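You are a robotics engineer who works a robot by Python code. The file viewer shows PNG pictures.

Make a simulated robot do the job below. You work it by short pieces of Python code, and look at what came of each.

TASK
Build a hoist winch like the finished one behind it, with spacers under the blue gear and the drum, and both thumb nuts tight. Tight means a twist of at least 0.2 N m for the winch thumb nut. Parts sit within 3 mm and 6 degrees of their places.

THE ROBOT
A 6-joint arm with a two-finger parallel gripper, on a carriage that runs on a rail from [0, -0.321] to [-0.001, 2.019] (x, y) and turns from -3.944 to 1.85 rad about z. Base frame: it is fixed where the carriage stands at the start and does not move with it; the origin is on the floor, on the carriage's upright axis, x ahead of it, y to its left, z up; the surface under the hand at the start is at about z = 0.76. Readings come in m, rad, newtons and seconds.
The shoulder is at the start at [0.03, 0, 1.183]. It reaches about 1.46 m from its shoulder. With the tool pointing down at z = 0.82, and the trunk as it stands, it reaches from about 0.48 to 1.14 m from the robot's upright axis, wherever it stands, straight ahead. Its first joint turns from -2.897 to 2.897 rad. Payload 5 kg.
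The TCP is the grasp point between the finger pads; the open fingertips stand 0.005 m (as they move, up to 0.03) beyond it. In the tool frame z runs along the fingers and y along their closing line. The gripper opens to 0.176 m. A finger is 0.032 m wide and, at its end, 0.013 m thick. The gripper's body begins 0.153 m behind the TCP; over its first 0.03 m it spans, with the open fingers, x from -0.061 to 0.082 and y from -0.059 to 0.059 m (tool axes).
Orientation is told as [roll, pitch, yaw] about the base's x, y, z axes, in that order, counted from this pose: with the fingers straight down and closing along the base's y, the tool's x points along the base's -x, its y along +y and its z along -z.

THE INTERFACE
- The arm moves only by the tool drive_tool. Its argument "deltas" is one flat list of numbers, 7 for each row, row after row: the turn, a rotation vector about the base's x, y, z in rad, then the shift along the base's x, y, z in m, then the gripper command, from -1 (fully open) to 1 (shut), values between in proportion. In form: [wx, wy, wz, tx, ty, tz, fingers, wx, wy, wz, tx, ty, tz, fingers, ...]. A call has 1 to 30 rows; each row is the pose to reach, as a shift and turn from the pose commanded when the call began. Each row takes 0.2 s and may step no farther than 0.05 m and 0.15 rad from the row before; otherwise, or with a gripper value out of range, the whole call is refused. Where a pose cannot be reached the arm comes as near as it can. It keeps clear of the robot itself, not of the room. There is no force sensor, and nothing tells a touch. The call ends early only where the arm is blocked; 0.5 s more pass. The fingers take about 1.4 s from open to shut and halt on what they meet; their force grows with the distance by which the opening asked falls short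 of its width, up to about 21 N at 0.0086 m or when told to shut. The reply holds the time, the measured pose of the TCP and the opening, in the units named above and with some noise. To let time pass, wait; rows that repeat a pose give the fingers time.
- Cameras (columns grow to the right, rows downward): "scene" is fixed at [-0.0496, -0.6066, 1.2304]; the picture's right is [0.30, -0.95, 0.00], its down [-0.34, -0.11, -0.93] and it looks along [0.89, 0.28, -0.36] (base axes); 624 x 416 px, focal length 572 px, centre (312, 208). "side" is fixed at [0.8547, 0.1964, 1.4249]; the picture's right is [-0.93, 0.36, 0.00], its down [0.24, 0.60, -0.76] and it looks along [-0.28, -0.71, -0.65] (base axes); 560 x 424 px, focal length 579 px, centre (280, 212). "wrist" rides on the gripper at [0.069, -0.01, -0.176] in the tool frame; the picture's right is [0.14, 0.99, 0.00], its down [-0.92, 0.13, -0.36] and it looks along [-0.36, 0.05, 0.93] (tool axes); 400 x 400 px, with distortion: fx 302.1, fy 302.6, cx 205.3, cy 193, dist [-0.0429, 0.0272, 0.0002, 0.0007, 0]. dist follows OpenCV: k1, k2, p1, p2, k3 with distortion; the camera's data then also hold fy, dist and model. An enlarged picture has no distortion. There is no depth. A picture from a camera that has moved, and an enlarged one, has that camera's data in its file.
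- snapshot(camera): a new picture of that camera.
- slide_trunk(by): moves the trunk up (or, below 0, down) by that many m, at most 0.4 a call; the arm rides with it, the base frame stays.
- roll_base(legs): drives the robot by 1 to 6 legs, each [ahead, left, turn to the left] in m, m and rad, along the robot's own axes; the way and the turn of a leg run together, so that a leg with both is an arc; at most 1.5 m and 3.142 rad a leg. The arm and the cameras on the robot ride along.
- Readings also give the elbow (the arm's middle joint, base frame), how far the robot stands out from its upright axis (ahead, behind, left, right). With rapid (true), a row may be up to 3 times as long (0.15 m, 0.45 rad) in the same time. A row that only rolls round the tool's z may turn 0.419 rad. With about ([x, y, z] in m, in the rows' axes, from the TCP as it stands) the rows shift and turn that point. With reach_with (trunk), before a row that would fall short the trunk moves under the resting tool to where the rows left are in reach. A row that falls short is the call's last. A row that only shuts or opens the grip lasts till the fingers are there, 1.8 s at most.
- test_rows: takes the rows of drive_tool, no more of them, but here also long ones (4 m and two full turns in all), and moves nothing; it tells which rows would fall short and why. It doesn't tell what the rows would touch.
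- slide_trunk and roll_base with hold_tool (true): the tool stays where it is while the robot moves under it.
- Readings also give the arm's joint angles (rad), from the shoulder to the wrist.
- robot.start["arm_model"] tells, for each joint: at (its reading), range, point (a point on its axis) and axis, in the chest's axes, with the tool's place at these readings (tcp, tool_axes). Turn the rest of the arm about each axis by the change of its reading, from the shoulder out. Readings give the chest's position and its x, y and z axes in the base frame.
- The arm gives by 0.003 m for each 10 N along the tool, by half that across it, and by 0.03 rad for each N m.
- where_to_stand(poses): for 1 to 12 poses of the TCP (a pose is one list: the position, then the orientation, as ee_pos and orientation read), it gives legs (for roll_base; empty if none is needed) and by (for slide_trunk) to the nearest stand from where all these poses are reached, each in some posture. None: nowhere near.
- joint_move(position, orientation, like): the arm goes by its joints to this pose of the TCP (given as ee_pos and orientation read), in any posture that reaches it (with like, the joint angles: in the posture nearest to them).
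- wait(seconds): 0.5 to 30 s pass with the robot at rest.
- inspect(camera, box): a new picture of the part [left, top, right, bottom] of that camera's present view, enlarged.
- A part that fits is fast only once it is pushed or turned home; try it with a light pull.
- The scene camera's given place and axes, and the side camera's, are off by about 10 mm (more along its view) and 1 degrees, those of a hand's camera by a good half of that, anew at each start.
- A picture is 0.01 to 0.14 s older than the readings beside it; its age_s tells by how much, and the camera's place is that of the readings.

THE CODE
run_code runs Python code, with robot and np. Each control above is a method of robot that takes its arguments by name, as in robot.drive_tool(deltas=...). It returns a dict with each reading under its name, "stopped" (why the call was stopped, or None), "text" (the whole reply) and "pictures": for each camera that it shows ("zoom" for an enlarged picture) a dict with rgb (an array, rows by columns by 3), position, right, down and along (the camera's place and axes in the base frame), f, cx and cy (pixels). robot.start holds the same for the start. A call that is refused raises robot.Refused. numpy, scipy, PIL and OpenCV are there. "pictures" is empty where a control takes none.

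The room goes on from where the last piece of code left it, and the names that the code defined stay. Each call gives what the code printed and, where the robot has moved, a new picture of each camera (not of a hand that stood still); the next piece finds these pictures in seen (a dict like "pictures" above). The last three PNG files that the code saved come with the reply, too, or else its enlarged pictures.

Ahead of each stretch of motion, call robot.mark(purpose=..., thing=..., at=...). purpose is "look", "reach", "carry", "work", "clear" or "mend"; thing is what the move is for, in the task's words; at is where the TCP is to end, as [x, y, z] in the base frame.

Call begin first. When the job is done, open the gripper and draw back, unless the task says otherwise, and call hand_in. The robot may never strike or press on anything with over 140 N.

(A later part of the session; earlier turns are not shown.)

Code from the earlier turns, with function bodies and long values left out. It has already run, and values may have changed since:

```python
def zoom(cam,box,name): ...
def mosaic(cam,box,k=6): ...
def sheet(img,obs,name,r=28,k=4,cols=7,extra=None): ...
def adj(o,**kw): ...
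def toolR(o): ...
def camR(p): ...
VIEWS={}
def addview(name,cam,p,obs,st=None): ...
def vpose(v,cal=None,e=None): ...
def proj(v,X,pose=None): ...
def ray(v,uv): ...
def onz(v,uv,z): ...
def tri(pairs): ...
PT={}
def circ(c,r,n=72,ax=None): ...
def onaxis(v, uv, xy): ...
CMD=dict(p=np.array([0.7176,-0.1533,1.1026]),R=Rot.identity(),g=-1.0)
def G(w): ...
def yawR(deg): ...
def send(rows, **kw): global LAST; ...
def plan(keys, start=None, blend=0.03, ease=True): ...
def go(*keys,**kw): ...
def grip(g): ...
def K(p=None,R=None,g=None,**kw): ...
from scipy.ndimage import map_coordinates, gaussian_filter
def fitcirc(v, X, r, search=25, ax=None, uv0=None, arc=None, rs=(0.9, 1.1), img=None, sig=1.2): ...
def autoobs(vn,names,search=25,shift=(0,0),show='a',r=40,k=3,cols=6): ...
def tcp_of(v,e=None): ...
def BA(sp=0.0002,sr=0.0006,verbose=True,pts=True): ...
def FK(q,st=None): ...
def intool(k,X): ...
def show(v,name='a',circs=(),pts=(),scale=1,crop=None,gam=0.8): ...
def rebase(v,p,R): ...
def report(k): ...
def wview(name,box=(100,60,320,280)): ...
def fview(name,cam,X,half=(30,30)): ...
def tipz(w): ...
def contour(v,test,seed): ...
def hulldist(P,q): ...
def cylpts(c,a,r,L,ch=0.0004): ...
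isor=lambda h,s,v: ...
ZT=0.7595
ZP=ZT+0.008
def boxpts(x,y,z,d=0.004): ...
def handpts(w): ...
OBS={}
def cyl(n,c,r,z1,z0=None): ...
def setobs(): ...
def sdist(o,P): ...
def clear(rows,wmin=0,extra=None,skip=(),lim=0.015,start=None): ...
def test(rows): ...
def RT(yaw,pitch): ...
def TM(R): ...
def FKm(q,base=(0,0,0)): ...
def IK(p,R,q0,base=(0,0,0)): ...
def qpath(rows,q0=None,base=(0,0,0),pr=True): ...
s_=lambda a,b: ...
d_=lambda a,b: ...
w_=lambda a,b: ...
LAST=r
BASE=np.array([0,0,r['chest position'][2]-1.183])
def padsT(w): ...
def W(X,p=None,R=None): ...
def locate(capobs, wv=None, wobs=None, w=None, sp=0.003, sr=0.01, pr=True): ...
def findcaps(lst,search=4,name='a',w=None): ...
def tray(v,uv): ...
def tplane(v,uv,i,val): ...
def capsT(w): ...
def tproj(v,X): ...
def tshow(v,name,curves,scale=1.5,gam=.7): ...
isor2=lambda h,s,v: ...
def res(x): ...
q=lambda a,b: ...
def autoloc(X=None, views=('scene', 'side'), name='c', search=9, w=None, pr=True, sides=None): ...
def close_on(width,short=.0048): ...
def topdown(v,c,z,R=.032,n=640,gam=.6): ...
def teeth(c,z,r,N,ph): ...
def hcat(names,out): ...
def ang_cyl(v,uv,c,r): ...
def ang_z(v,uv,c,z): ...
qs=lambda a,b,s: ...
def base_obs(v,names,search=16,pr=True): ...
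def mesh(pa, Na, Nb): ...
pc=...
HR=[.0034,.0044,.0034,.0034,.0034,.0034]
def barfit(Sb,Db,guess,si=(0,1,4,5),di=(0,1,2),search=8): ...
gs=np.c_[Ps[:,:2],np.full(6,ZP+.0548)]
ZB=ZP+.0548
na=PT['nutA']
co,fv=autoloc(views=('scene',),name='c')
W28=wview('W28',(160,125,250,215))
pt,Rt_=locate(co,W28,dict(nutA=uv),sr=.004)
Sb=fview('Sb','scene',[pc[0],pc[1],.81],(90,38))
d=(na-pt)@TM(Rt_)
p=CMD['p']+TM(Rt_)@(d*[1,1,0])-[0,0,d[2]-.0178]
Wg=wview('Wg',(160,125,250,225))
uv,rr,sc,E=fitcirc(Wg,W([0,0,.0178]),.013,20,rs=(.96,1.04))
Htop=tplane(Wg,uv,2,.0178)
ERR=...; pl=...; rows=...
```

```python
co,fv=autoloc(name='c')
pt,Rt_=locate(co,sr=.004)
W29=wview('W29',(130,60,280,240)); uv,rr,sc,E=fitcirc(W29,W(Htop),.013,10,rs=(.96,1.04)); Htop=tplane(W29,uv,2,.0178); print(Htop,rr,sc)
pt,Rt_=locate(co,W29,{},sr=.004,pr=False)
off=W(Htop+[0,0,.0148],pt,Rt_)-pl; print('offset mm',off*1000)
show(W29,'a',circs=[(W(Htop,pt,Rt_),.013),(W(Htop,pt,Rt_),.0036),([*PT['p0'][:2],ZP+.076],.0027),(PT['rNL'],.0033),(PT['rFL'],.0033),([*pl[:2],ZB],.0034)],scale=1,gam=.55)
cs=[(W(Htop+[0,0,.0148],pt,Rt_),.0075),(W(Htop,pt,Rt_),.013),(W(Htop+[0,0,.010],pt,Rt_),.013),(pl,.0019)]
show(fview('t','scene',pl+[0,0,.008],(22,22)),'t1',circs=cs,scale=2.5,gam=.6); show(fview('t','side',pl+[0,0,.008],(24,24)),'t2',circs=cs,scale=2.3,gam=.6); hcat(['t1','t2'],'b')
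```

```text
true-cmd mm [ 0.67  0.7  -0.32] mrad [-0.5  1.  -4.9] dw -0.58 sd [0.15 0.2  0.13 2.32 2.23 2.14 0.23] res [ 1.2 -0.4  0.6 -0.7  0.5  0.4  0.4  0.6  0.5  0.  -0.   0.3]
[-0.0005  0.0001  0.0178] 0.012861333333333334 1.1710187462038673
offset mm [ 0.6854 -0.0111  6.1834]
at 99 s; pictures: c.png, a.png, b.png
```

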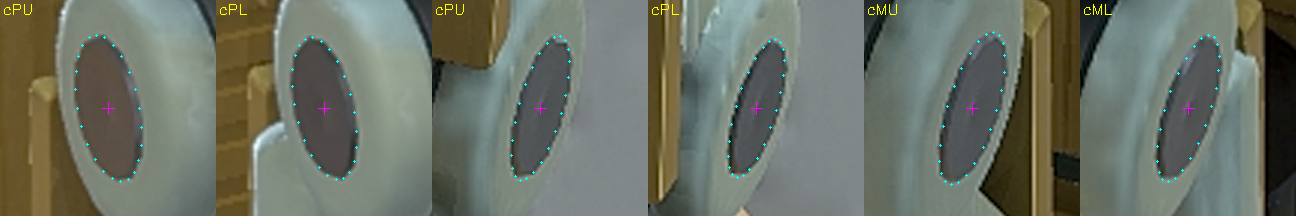

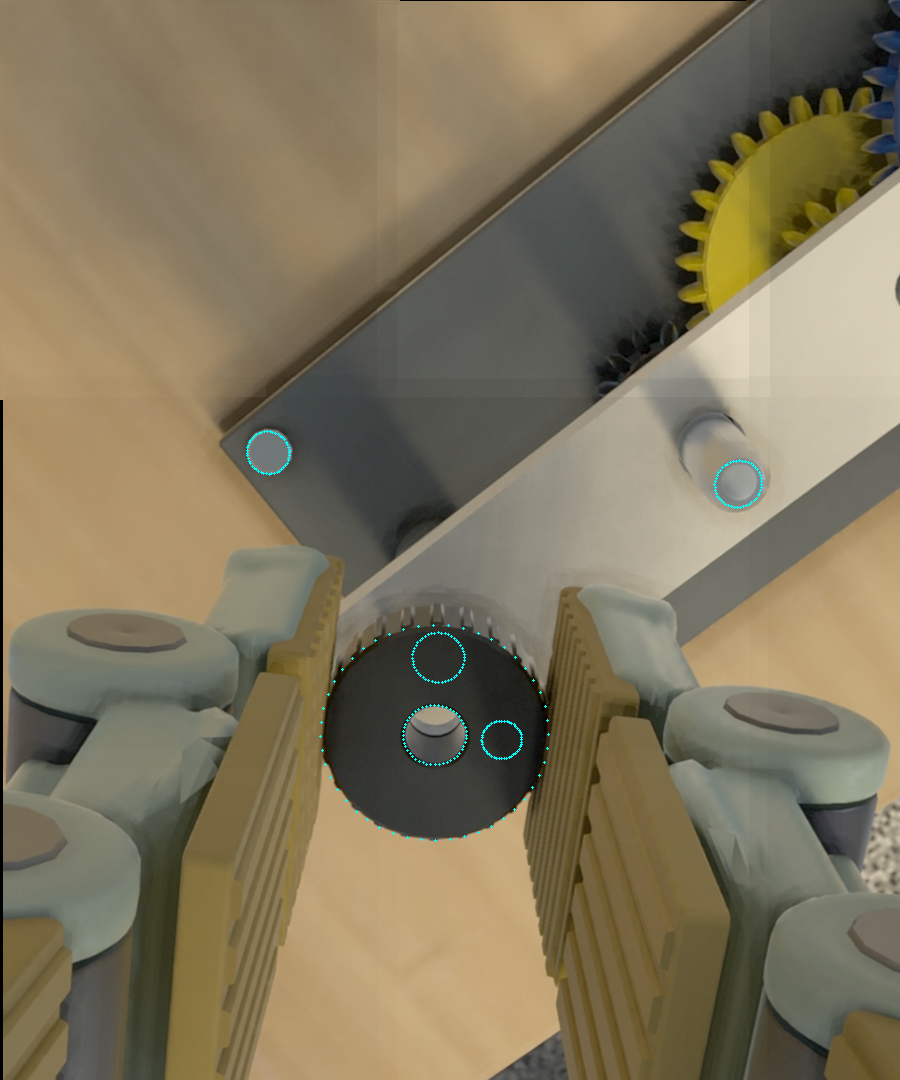

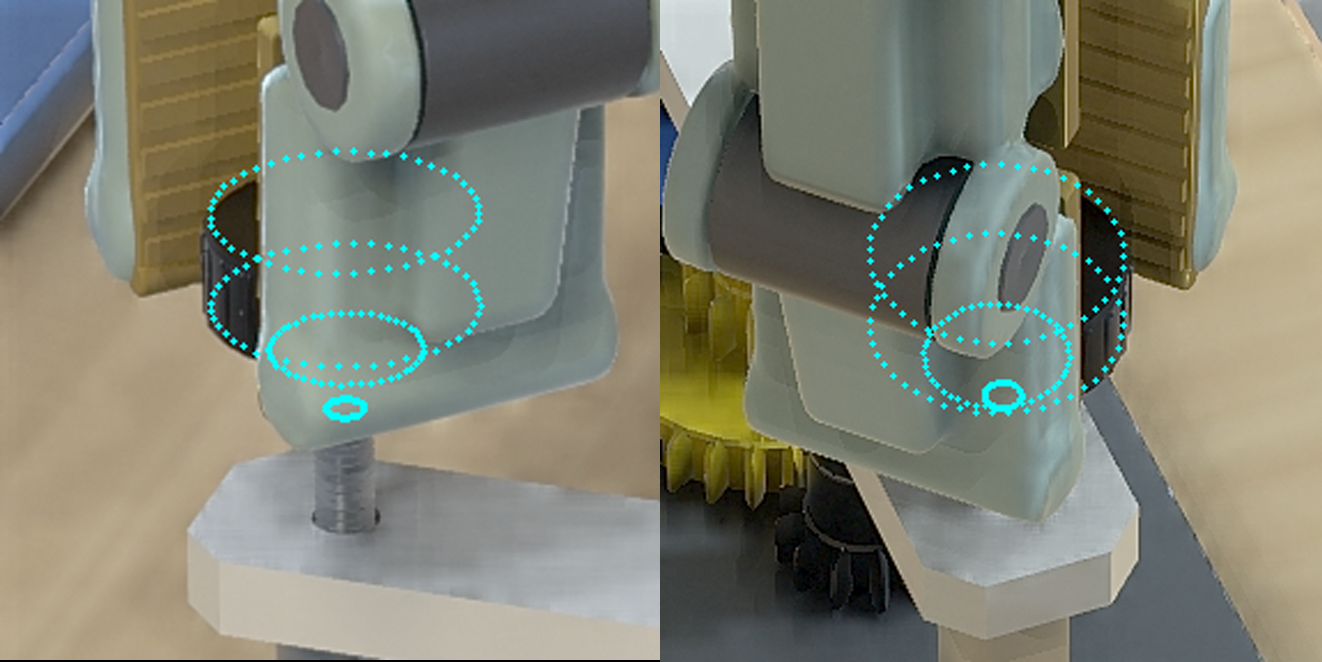

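```python
def nutstate(post,name='a',views=('scene','side'),full=True):
    co,fv=autoloc(name=None,views=views); pt,Rt_=locate(co,sr=.004,pr=False)
    v=wview('Wn',(165,135,245,225)); uv,rr,sc,E=fitcirc(v,W(Htop),.013,22,rs=(.95,1.06))
    pos,d=tray(v,uv); hz=(pos+d*(Htop[0]-pos[0])/d[0])[2]
    print('hand-cmd mm',((pt-CMD['p'])*1000).round(2),'| nut top in tool at the same z',(tplane(v,uv,2,Htop[2])*1000).round(2),'or same x: z',round(hz*1000,2),'r',round(rr*1000,2),'| tips over bar',round((pt[2]-tipz(.026)-ZB)*1000,2),'| gap if unslipped',round((pt[2]-Htop[2]-.0148-ZB)*1000,2),'| axis in tool',(((np.array([*post[:2],pt[2]-.02])-pt)@TM(Rt_))[:2]*1000).round(2))
    tshow(v,'t0',[circ(Htop,.0036,48),circ(Htop,.013,48)],scale=1.1,gam=.45)
    cs=[(W(Htop,pt,Rt_),.013)]
    show(fview('ts','scene',[*post[:2],ZB+.012],(20,22)),'t1',circs=cs,scale=2.2,gam=.55); show(fview('td','side',[*post[:2],ZB+.012],(22,24)),'t2',circs=cs,scale=2,gam=.55); hcat(['t0','t1','t2'],name)
    return pt,Rt_
p=CMD['p']-off*[1,1,0]
r=go(K(p-[0,0,.003],v=.003,b=0.001),K(p-[0,0,.0102],v=.003))
pt,Rt_=nutstate(pl)
```

```text
t 100.9 pos [0.652, -0.3542, 0.8617] ori [0.004, -0.002, 2.354] w 0.0258 err mm [ 1.58  0.64 -1.58] mrad [-1.4  4.2 -2.2] q [0.518, 0.6, 0.0, 1.915, -0.003, 0.628, -2.868]
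hand-cmd mm [ 1.54  0.67 -0.41] | nut top in tool at the same z [-0.49  0.15 17.8 ] or same x: z 17.73 r 12.87 | tips over bar 11.41 | gap if unslipped 7.97 | axis in tool [-1.13  0.72]
at 101 s; pictures: scene, wrist, side, a.png
```

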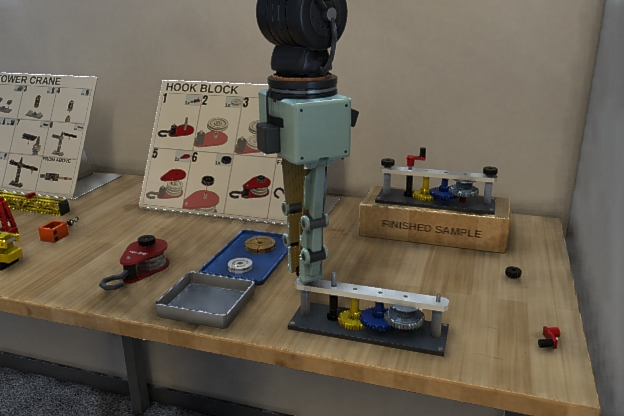

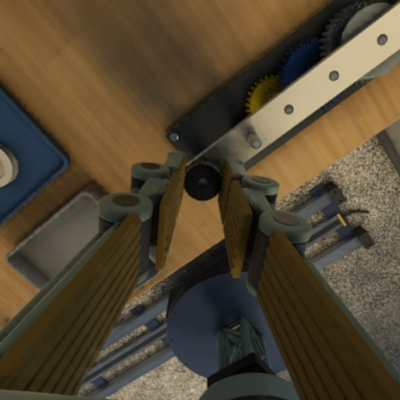

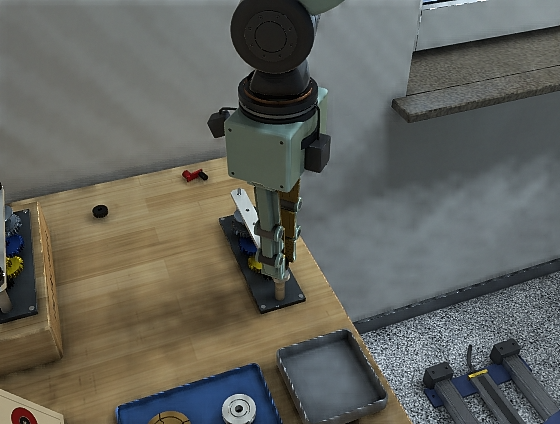

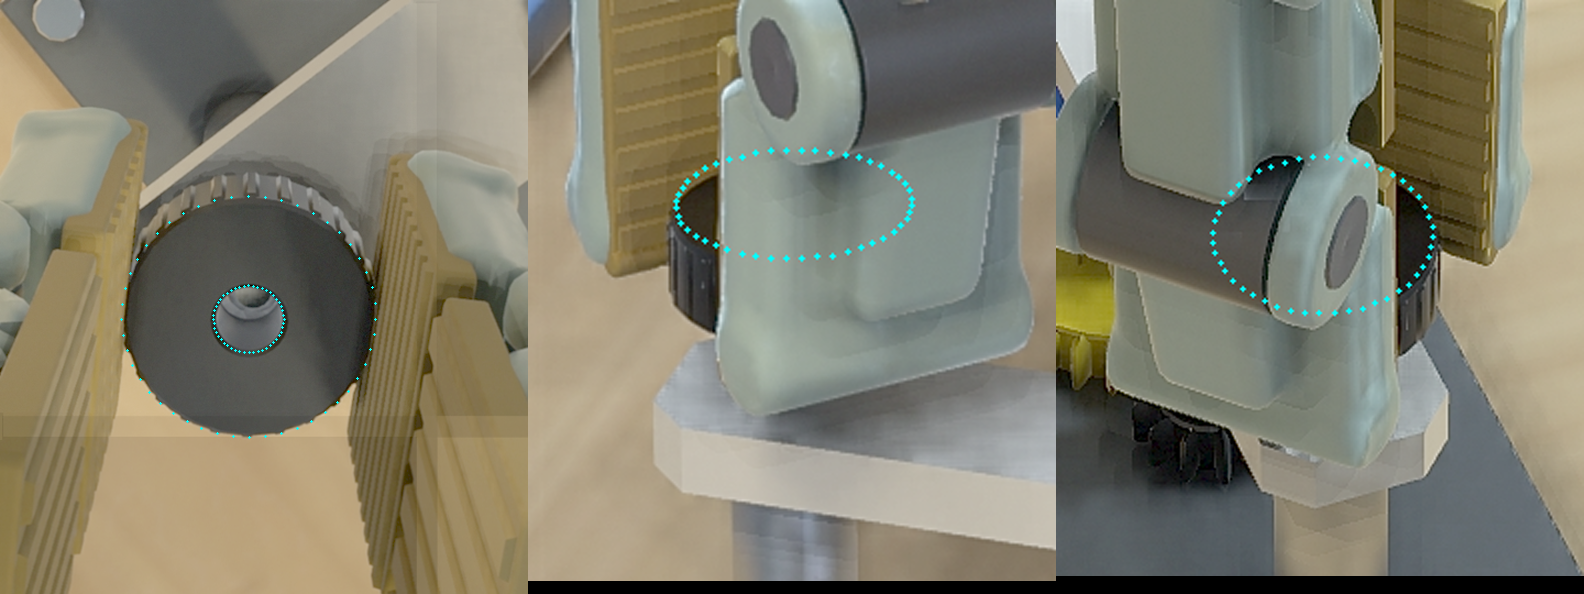

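```python
r=go(K(CMD['p']+[-.0006,0,-.003],v=.0015))
pt,Rt_=nutstate(pl)
```

```text
t 101.7 pos [0.6518, -0.3543, 0.8599] ori [0.001, 0.0, 2.353] w 0.0258 err mm [ 1.98  0.54 -0.38] mrad [-0.7  0.7 -3.2] q [0.518, 0.602, 0.0, 1.92, -0.003, 0.618, -2.868]
hand-cmd mm [1.41 0.64 0.59] | nut top in tool at the same z [-0.48  0.14 17.8 ] or same x: z 17.77 r 12.87 | tips over bar 9.4 | gap if unslipped 5.96 | axis in tool [-0.62  0.19]
at 102 s; pictures: scene, wrist, side, a.png
```

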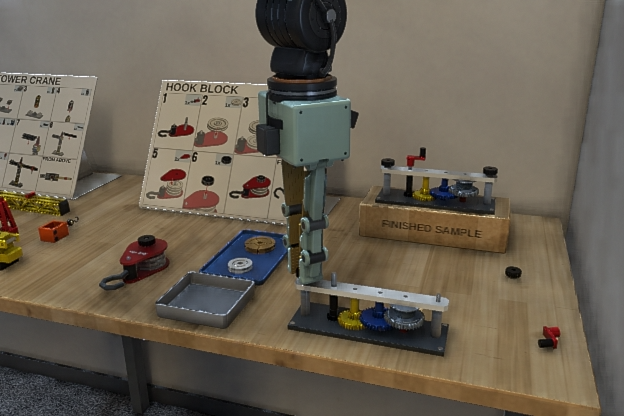

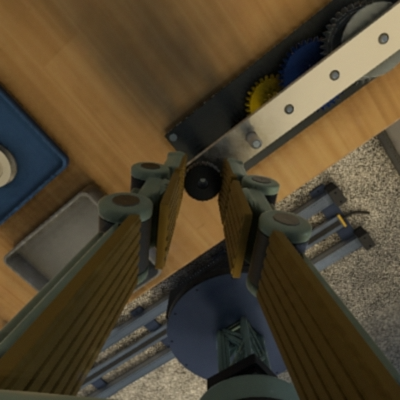

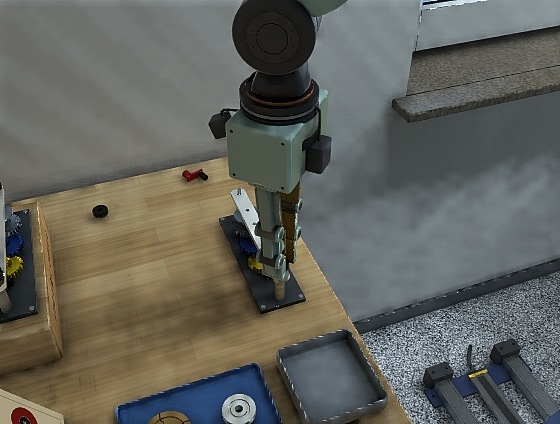

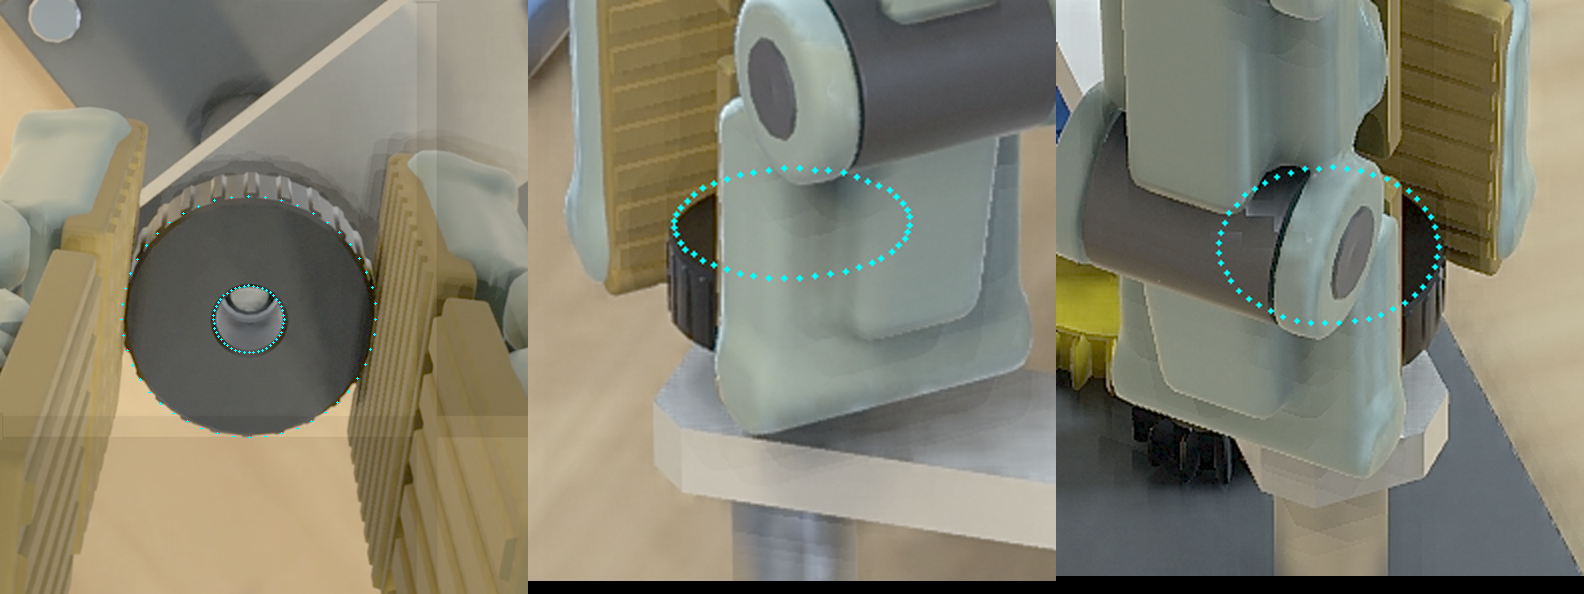

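```python
YAW=135.
def rollrows(y0,y1,p0,dz=0,g=None,step=.40,hoff=None,ease=True):
    n=int(np.ceil(abs(np.radians(y1-y0))/step+(1 if ease else 0))); w=np.ones(n)
    if ease: w[0]=w[-1]=.5
    s=np.cumsum(w)/w.sum(); rows=[]
    for t in s:
        R=yawR(y0+(y1-y0)*t); p=np.array(p0)+[0,0,dz*t]
        if hoff is not None: p=p+(TM(yawR(y0))-TM(R))@(np.array(hoff)*[1,1,0])
        rows.append((p,R,CMD['g'] if g is None else g))
    return rows
robot.mark(purpose='work',thing='first thumb nut: screw it down',at=[float(x) for x in CMD['p']-[0,0,.005]])
rows=rollrows(135,-195,CMD['p'],dz=-.0009,hoff=Htop); clear(rows,wmin=.026)
try:
    r=send(rows); pt,Rt_=nutstate(pl)
except robot.Refused as e: print('refused',e)
```

```text
16 rows; clearance mm {'postLt': (8.5, 9), 'shaft': (7.9, 15), 'bar': (7.9, 15)}
t 106.1 pos [0.652, -0.3552, 0.8583] ori [0.003, 0.009, 2.874] w 0.0256 err mm [ 2.1  -0.59 -1.08] mrad [-5.3 -7.9 -5.8] q [0.518, 0.6, 0.0, 1.925, 0.002, 0.607, 2.89]
hand-cmd mm [0.19 0.48 0.07] | nut top in tool at the same z [ 0.24  0.14 17.8 ] or same x: z 19.91 r 12.87 | tips over bar 7.98 | gap if unslipped 4.54 | axis in tool [ 0.48 -0.36]
at 106 s; pictures: scene, wrist, side, a.png
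```

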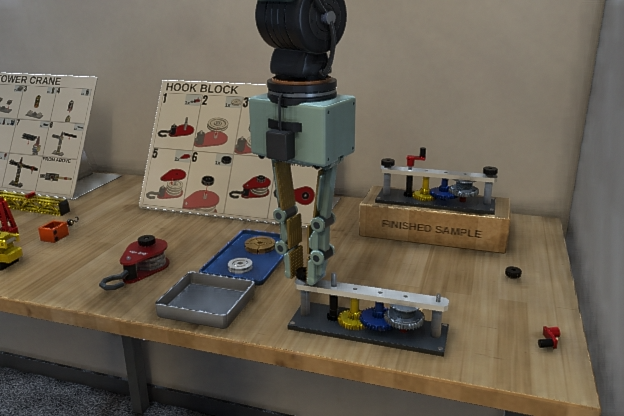

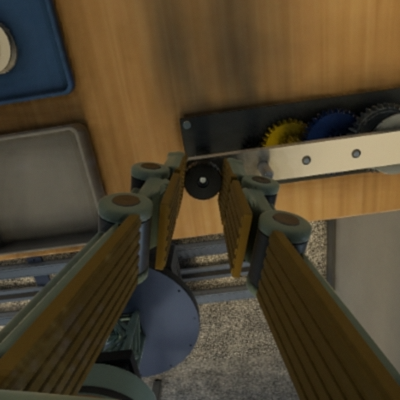

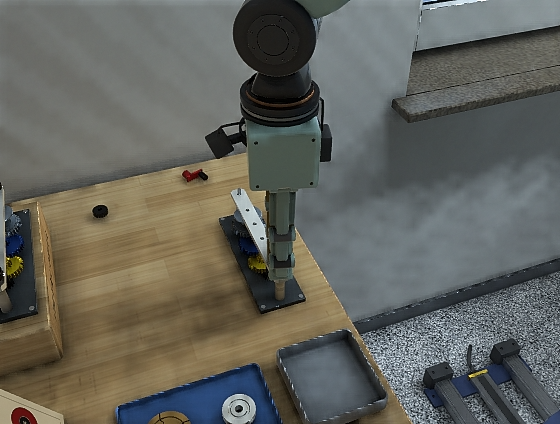

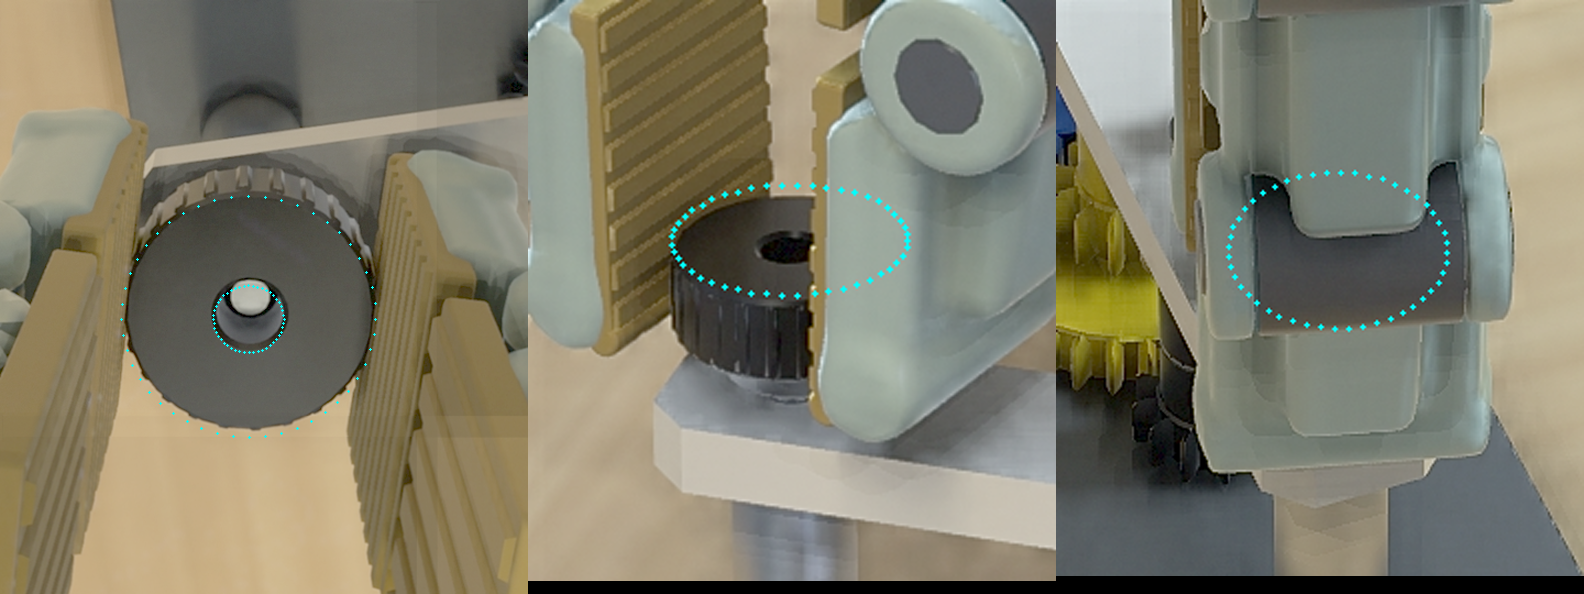

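```python
def nutz(post,name='b',z0=None):
    # height of the nut's top from the fixed cameras: edge fit along the stud's axis
    out=[];tl=[]
    for cam in ('scene','side'):
        v=fview('tz'+cam,cam,[*post[:2],ZB+.014],(18,18)); best=[]
        im=np.sqrt(v['rgb'].astype(np.float32).mean(-1)+4); gx=gaussian_filter(im,1,order=(0,1)); gy=gaussian_filter(im,1,order=(1,0))
        zs=np.arange(.013,.023,.00005)
        for z in zs:
            sc=0
            for rr in (.0129,.0037):
                P=proj(v,circ([*post[:2],ZB+z],rr,90)); T=np.roll(P,-1,0)-np.roll(P,1,0); T/=np.linalg.norm(T,axis=1)[:,None]
                sc+=np.sqrt(np.abs(map_coordinates(gx,P[:,::-1].T,order=1)*T[:,1]-map_coordinates(gy,P[:,::-1].T,order=1)*T[:,0])).mean()
            best.append(sc)
        z=zs[int(np.argmax(best))]; out.append((cam,round((z-.0148)*1000,2),round(max(best),2)))
        show(v,'t'+cam,circs=[([*post[:2],ZB+z],.0129),([*post[:2],ZB+z],.0037),([*post[:2],ZB],.0075)],scale=3,gam=.5)
    hcat(['tscene','tside'],name); print('gap mm',out)
print('gap',(onaxis(VIEWS['ts'],qs(789-528,247,2.2),pl)[0]-ZB-.0148)*1000)
pa=CMD['p']-TM(CMD['R'])@np.zeros(3)
# the commanded place that puts the hand's axis on the stud
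PA=np.array([pl[0]-.0006,pl[1]-.0005,CMD['p'][2]]); print(PA-CMD['p'])
r=grip(G(.035))
rows=rollrows(-195,135,PA,dz=-.002); clear(rows)
r=send(rows)
pt,Rt_=nutstate(pl); nutz(pl)
```

```text
gap 2.998185492547191
[0.0002 0.0002 0.    ]
t 106.8 pos [0.6503, -0.353, 0.8599] ori [-0.002, -0.001, 2.88] w 0.0351 err mm [0.4  1.61 0.52] mrad [2.2 0.4 0.2] q [0.52, 0.604, 0.0, 1.922, 0.002, 0.62, 2.882]
16 rows; clearance mm {'postLt': (13.7, 15), 'shaft': (4.9, 9), 'bar': (5.4, 15)}
t 111.1 pos [0.6516, -0.3542, 0.857] ori [0.004, -0.003, 2.363] w 0.0351 err mm [ 1.54  0.2  -0.38] mrad [-0.7  4.9  6.8] q [0.517, 0.607, 0.0, 1.918, -0.005, 0.62, -2.876]
hand-cmd mm [ 1.12  0.78 -0.24] | nut top in tool at the same z [-0.06  0.67 17.8 ] or same x: z 18.99 r 13.02 | tips over bar 5.67 | gap if unslipped 2.23 | axis in tool [-0.13  0.5 ]
gap mm [('scene', np.float64(2.75), np.float64(0.63)), ('side', np.float64(7.5), np.float64(0.85))]
at 111 s; pictures: scene, wrist, side, a.png, b.png
```

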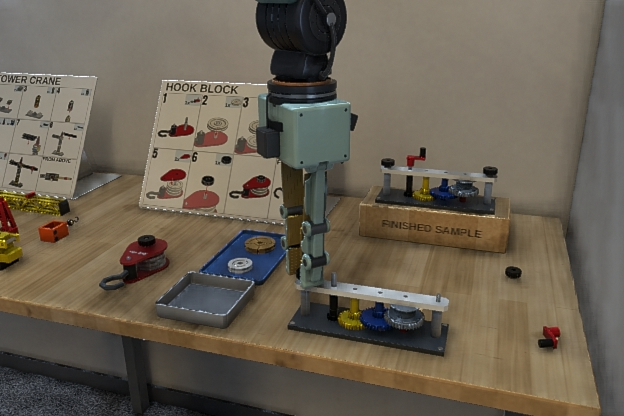

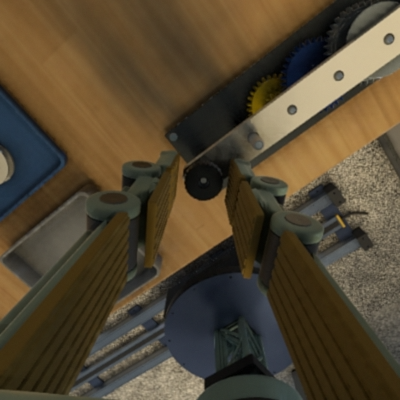

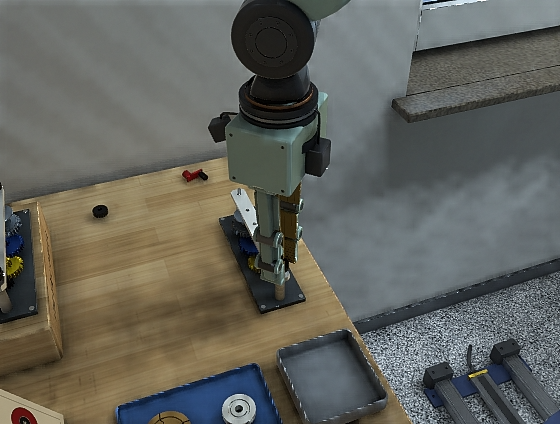

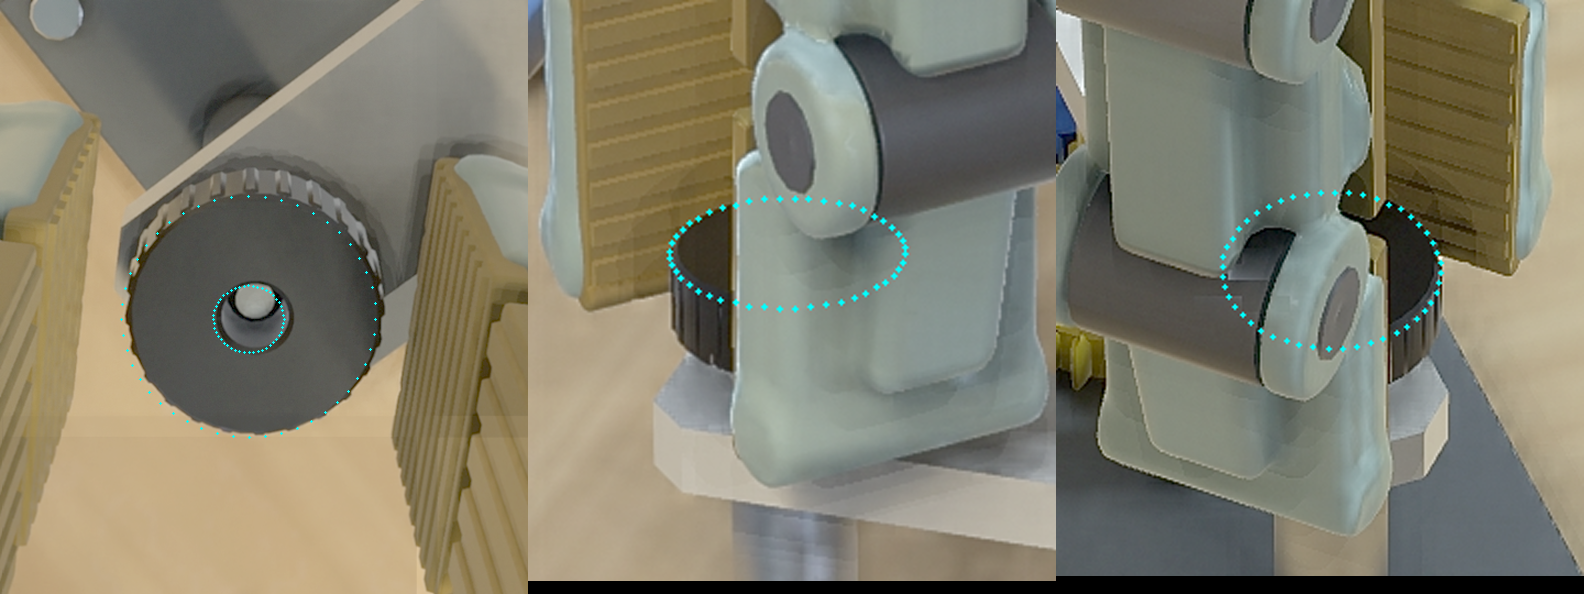

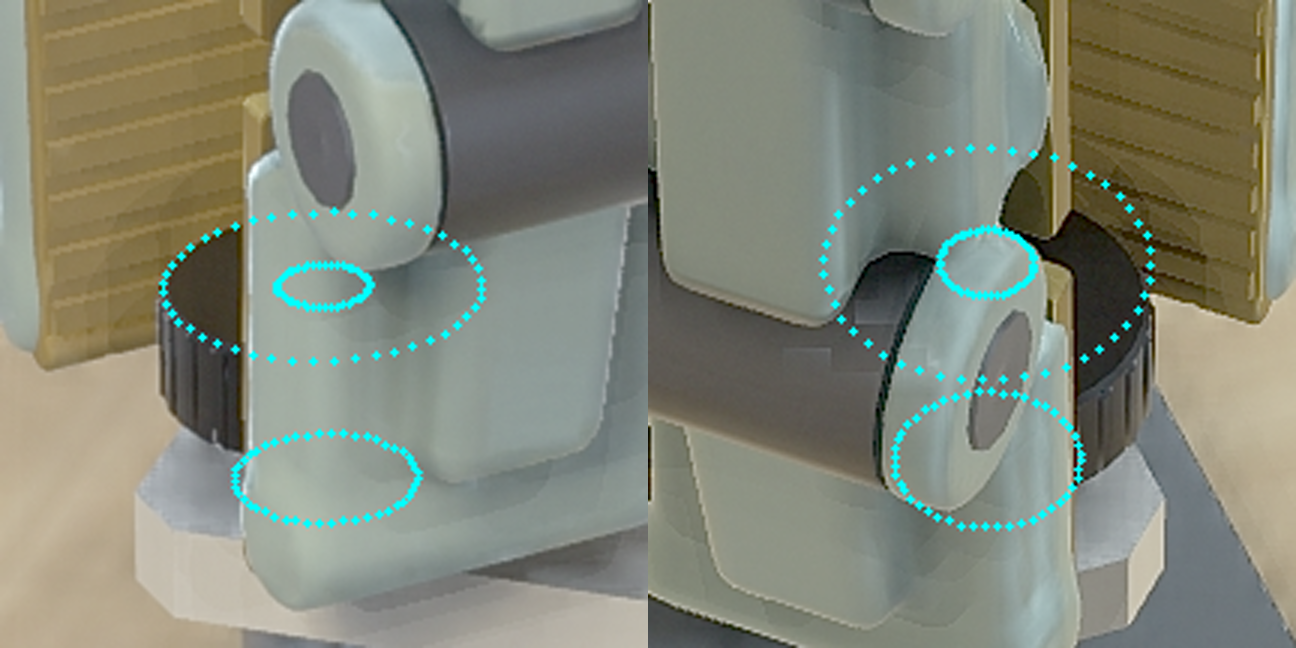

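```python
p=CMD['p']+[-.0004,-.0003,0]
r=send([(p,CMD['R'],1.0)]*3)
def ribs(name=None):
    v=wview('Wr',(165,135,245,225)); uv,rr,sc,E=fitcirc(v,W([0,0,.0175]),.013,22,rs=(.95,1.06))
    if name: tshow(v,name,[],scale=1.3,gam=.45)
    return v,uv
v0,uv0=ribs('t0')
rows=rollrows(135,-150,CMD['p'],dz=-.0023); clear(rows,wmin=.026)
r=send(rows)
v1,uv1=ribs('t1'); hcat(['t0','t1'],'a'); print(uv0,uv1)
nutz(pl)
```

```text
t 112.1 pos [0.6506, -0.3548, 0.8562] ori [-0.002, 0.0, 2.355] w 0.026 err mm [ 0.94 -0.1  -1.18] mrad [ 1.4 -1.4 -1.2] q [0.52, 0.606, 0.0, 1.922, 0.002, 0.613, -2.876]
14 rows; clearance mm {'postL': (12.8, 13), 'postLt': (8.7, 8), 'shaft': (5.3, 7), 'sleeve': (13.9, 13), 'bar': (3.6, 13)}
t 115.9 pos [0.6506, -0.3548, 0.856] ori [-0.002, -0.003, -2.619] w 0.026 err mm [ 0.94 -0.1   0.92] mrad [ 0.2  3.6 -1. ] q [0.52, 0.609, 0.0, 1.92, 0.0, 0.616, 2.1]
[226.8567 286.179 ] [226.9817 286.679 ]
gap mm [('scene', np.float64(2.2), np.float64(1.69)), ('side', np.float64(1.8), np.float64(0.87))]
at 116 s; pictures: scene, wrist, side, a.png, b.png
```

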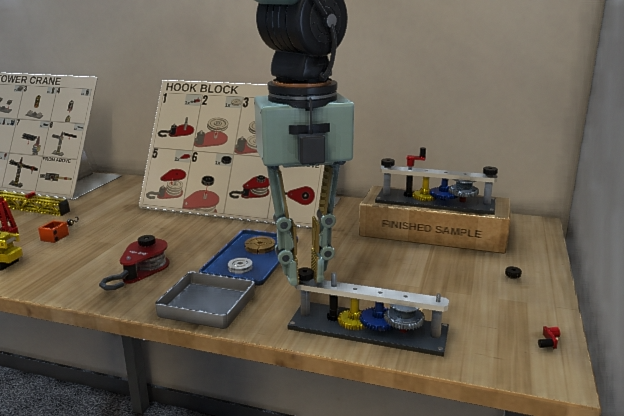

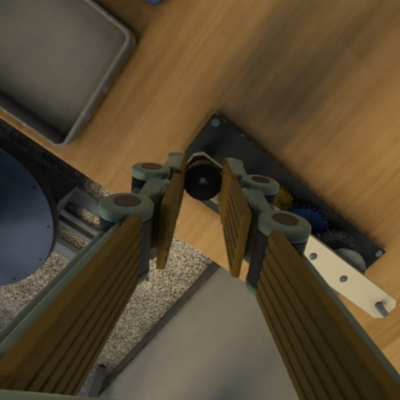

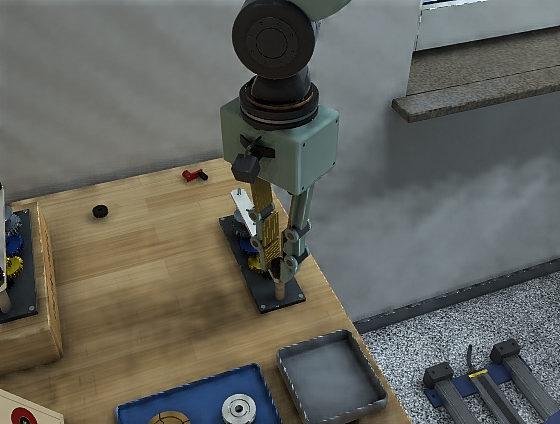

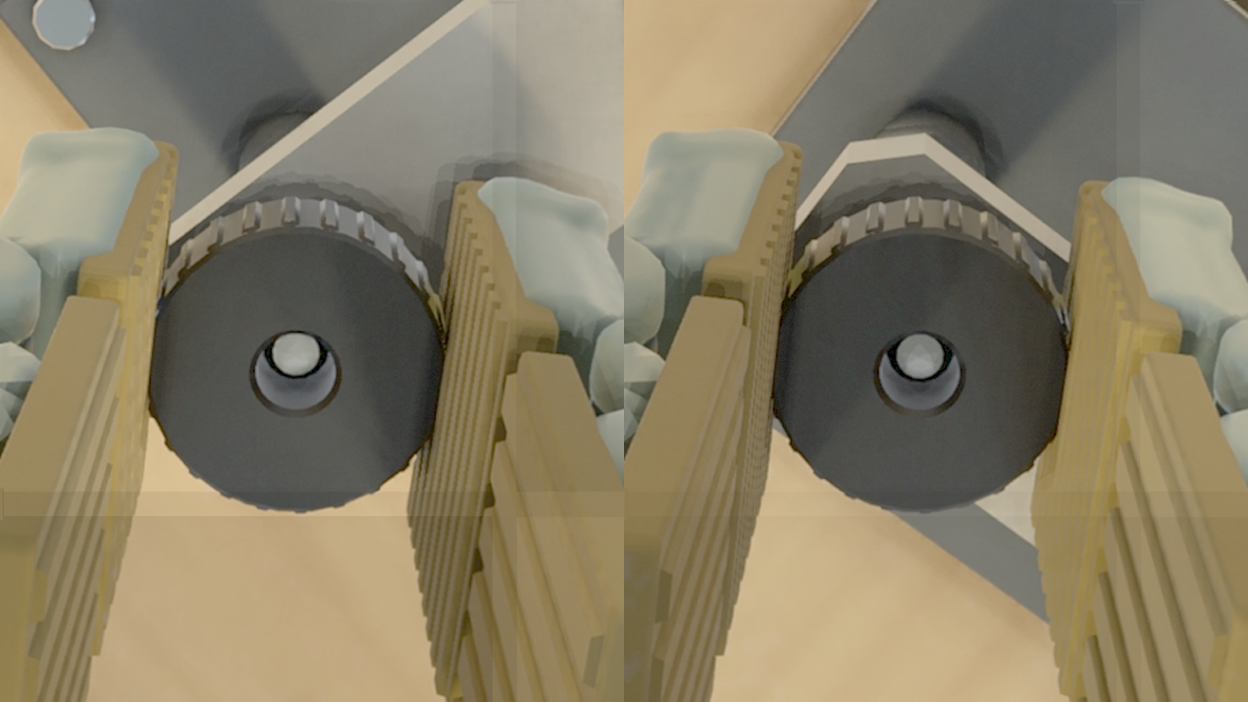

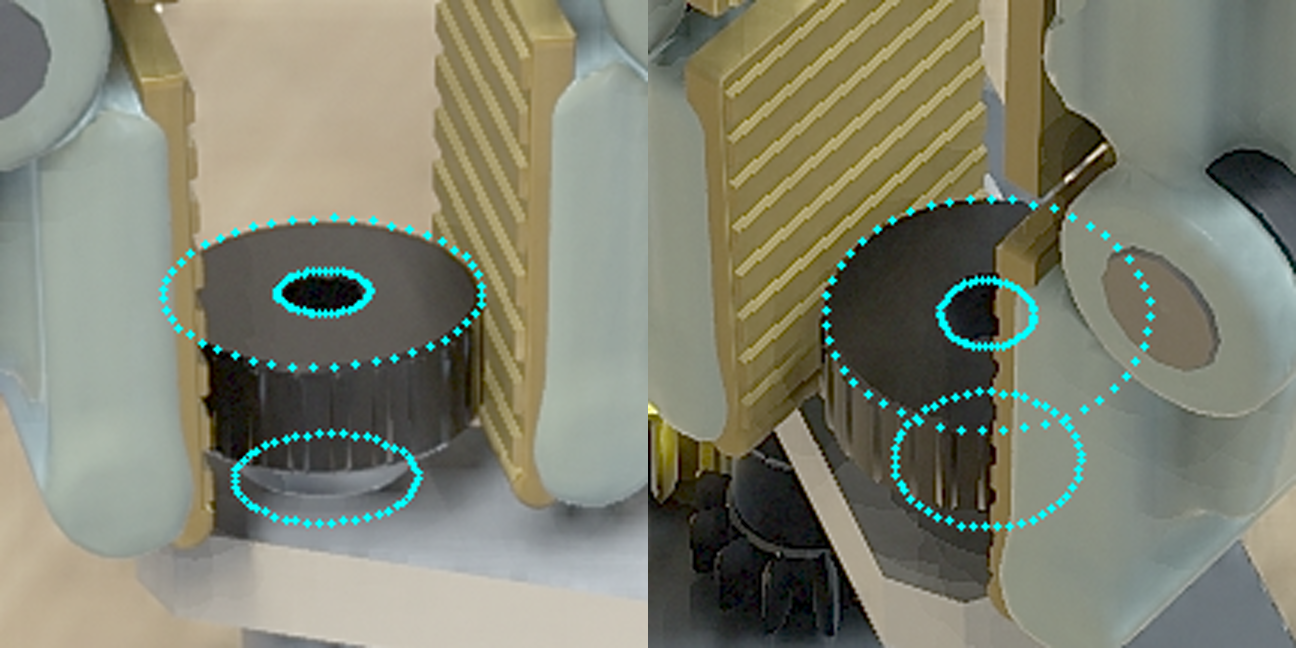

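```python
r=send(rollrows(-150,-195,CMD['p'],dz=+.0005))
def restroke(y0,y1,dz_back=0,dz=-.0009,yend=None,dxy=(0,0)):
    # open a little, wind back from y1 to y0, grip, and screw on to yend
    p=CMD['p'].copy(); r=grip(G(.035))
    r=send(rollrows(y1,y0,p+[dxy[0],dxy[1],0],dz=dz_back))
    r=grip(1.0); a=ribs('t0')
    yend=y1 if yend is None else yend
    r=send(rollrows(y0,yend,CMD['p'],dz=dz*(y0-yend)/330)); b=ribs('t1'); hcat(['t0','t1'],'a'); print(a[1],b[1])
restroke(135,-195,dz_back=.0005)
nutz(pl)
```

```text
t 116.9 pos [0.6505, -0.3546, 0.8559] ori [-0.002, 0.0, 2.872] w 0.026 err mm [0.84 0.1  0.32] mrad [ 1.9 -0.5 -7.8] q [0.52, 0.607, 0.0, 1.922, 0.003, 0.611, 2.889]
t 117.4 pos [0.6491, -0.3553, 0.8539] ori [-0.001, 0.003, 2.878] w 0.0358 err mm [-0.56 -0.6  -1.68] mrad [ 0.2 -3.2 -1.8] q [0.522, 0.607, 0.0, 1.925, 0.003, 0.609, 2.88]
t 121.7 pos [0.6496, -0.3541, 0.8555] ori [0.003, 0.0, 2.362] w 0.0358 err mm [-0.06  0.6  -0.58] mrad [-2.1  2.1  5.8] q [0.518, 0.607, 0.0, 1.923, -0.007, 0.613, -2.875]
t 122.5 pos [0.6499, -0.353, 0.8546] ori [0.003, 0.0, 2.362] w 0.0261 err mm [ 0.24  1.7  -1.48] mrad [-2.1  2.1  5.8] q [0.518, 0.607, 0.0, 1.922, -0.005, 0.613, -2.875]
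t 127.4 pos [0.6499, -0.3554, 0.8537] ori [0.003, 0.002, 2.876] w 0.0261 err mm [ 0.24 -0.7  -1.48] mrad [-3.4 -1.1 -3.8] q [0.518, 0.607, 0.0, 1.927, -0.002, 0.606, 2.887]
[227.6067 282.179 ] [227.6067 283.429 ]
gap mm [('scene', np.float64(1.2), np.float64(1.12)), ('side', np.float64(6.2), np.float64(0.62))]
at 127 s; pictures: scene, wrist, side, a.png, b.png
```

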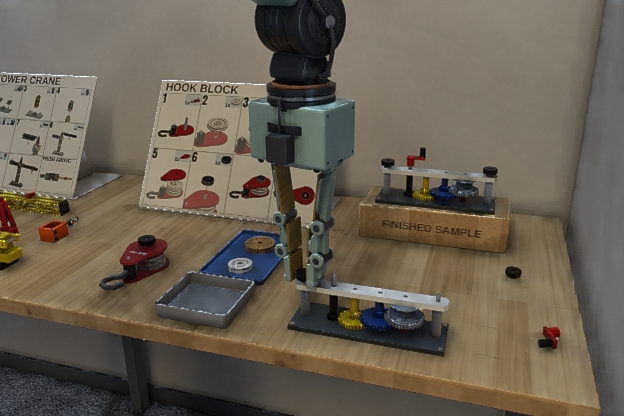

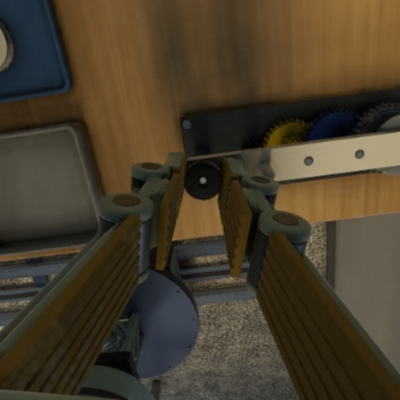

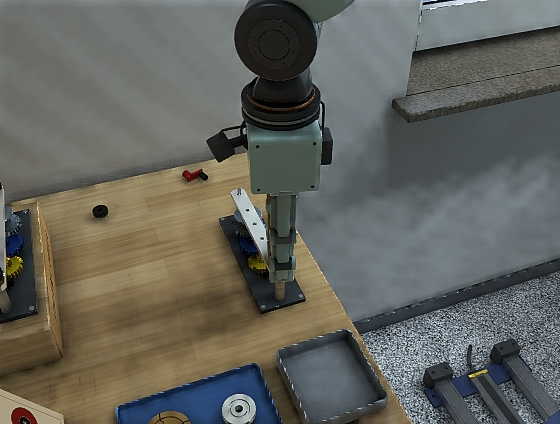

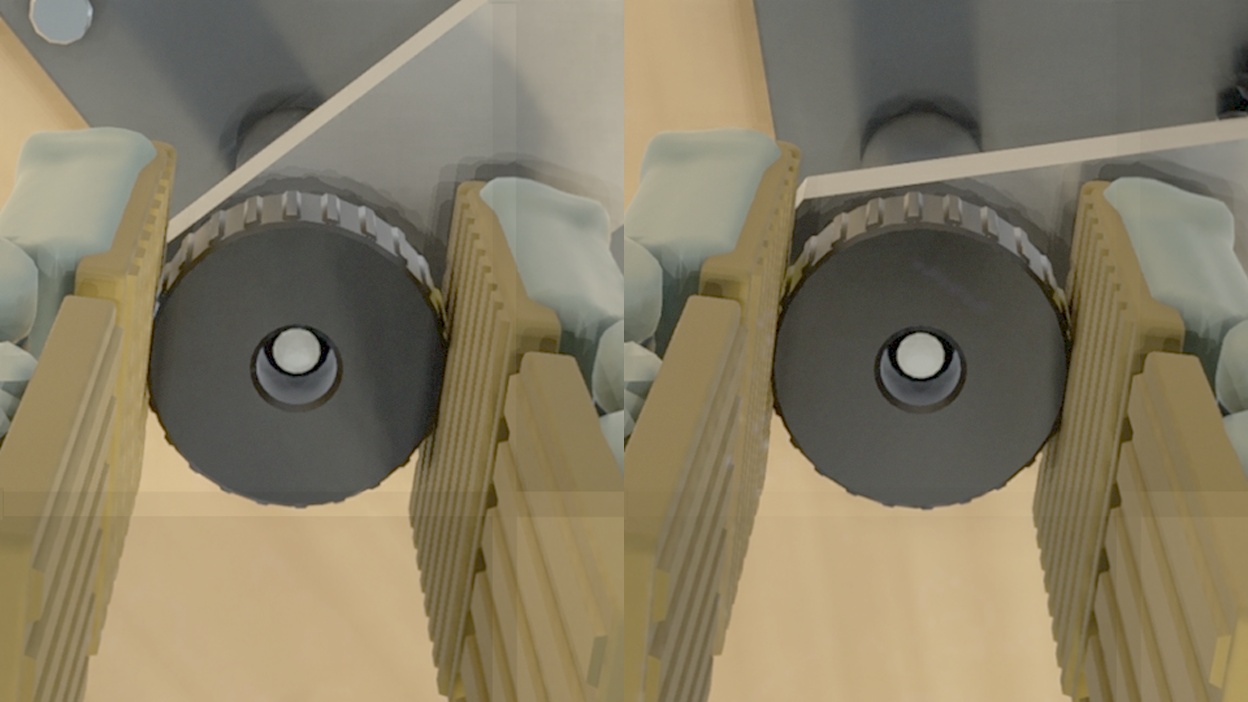

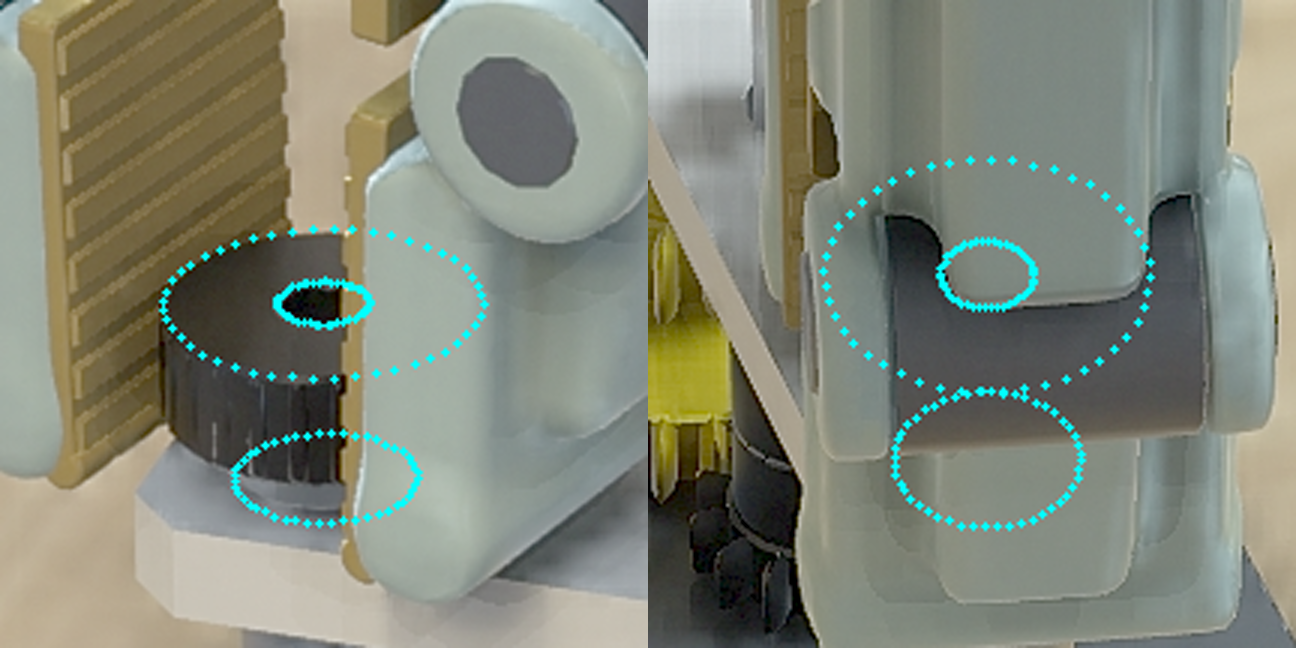

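```python
restroke(135,-195,dz_back=.0003)
nutz(pl)
```

```text
t 129.0 pos [0.6511, -0.3536, 0.8548] ori [0.003, 0.002, 2.876] w 0.0347 err mm [ 1.44  1.1  -0.38] mrad [-3.4 -1.1 -3.8] q [0.518, 0.607, 0.0, 1.925, -0.002, 0.607, 2.887]
t 133.3 pos [0.6502, -0.3551, 0.8555] ori [0.001, -0.001, 2.362] w 0.0347 err mm [ 0.54 -0.4   0.02] mrad [-0.   1.4  5.8] q [0.52, 0.607, 0.0, 1.922, -0.003, 0.613, -2.878]
t 134.0 pos [0.6497, -0.3545, 0.8554] ori [0.003, 0.001, 2.356] w 0.0255 err mm [ 0.04  0.2  -0.08] mrad [-2.8  1.4 -0.2] q [0.518, 0.607, 0.0, 1.922, -0.002, 0.613, -2.875]
t 138.3 pos [0.6501, -0.3541, 0.8541] ori [-0.001, -0.001, 2.881] w 0.0255 err mm [ 0.44  0.6  -0.48] mrad [1.2 0.7 1.2] q [0.518, 0.609, 0.0, 1.922, 0.0, 0.613, 2.885]
[227.2317 283.429 ] [227.6067 283.929 ]
gap mm [('scene', np.float64(0.25), np.float64(1.16)), ('side', np.float64(6.15), np.float64(0.72))]
at 138 s; pictures: scene, wrist, side, a.png, b.png
```

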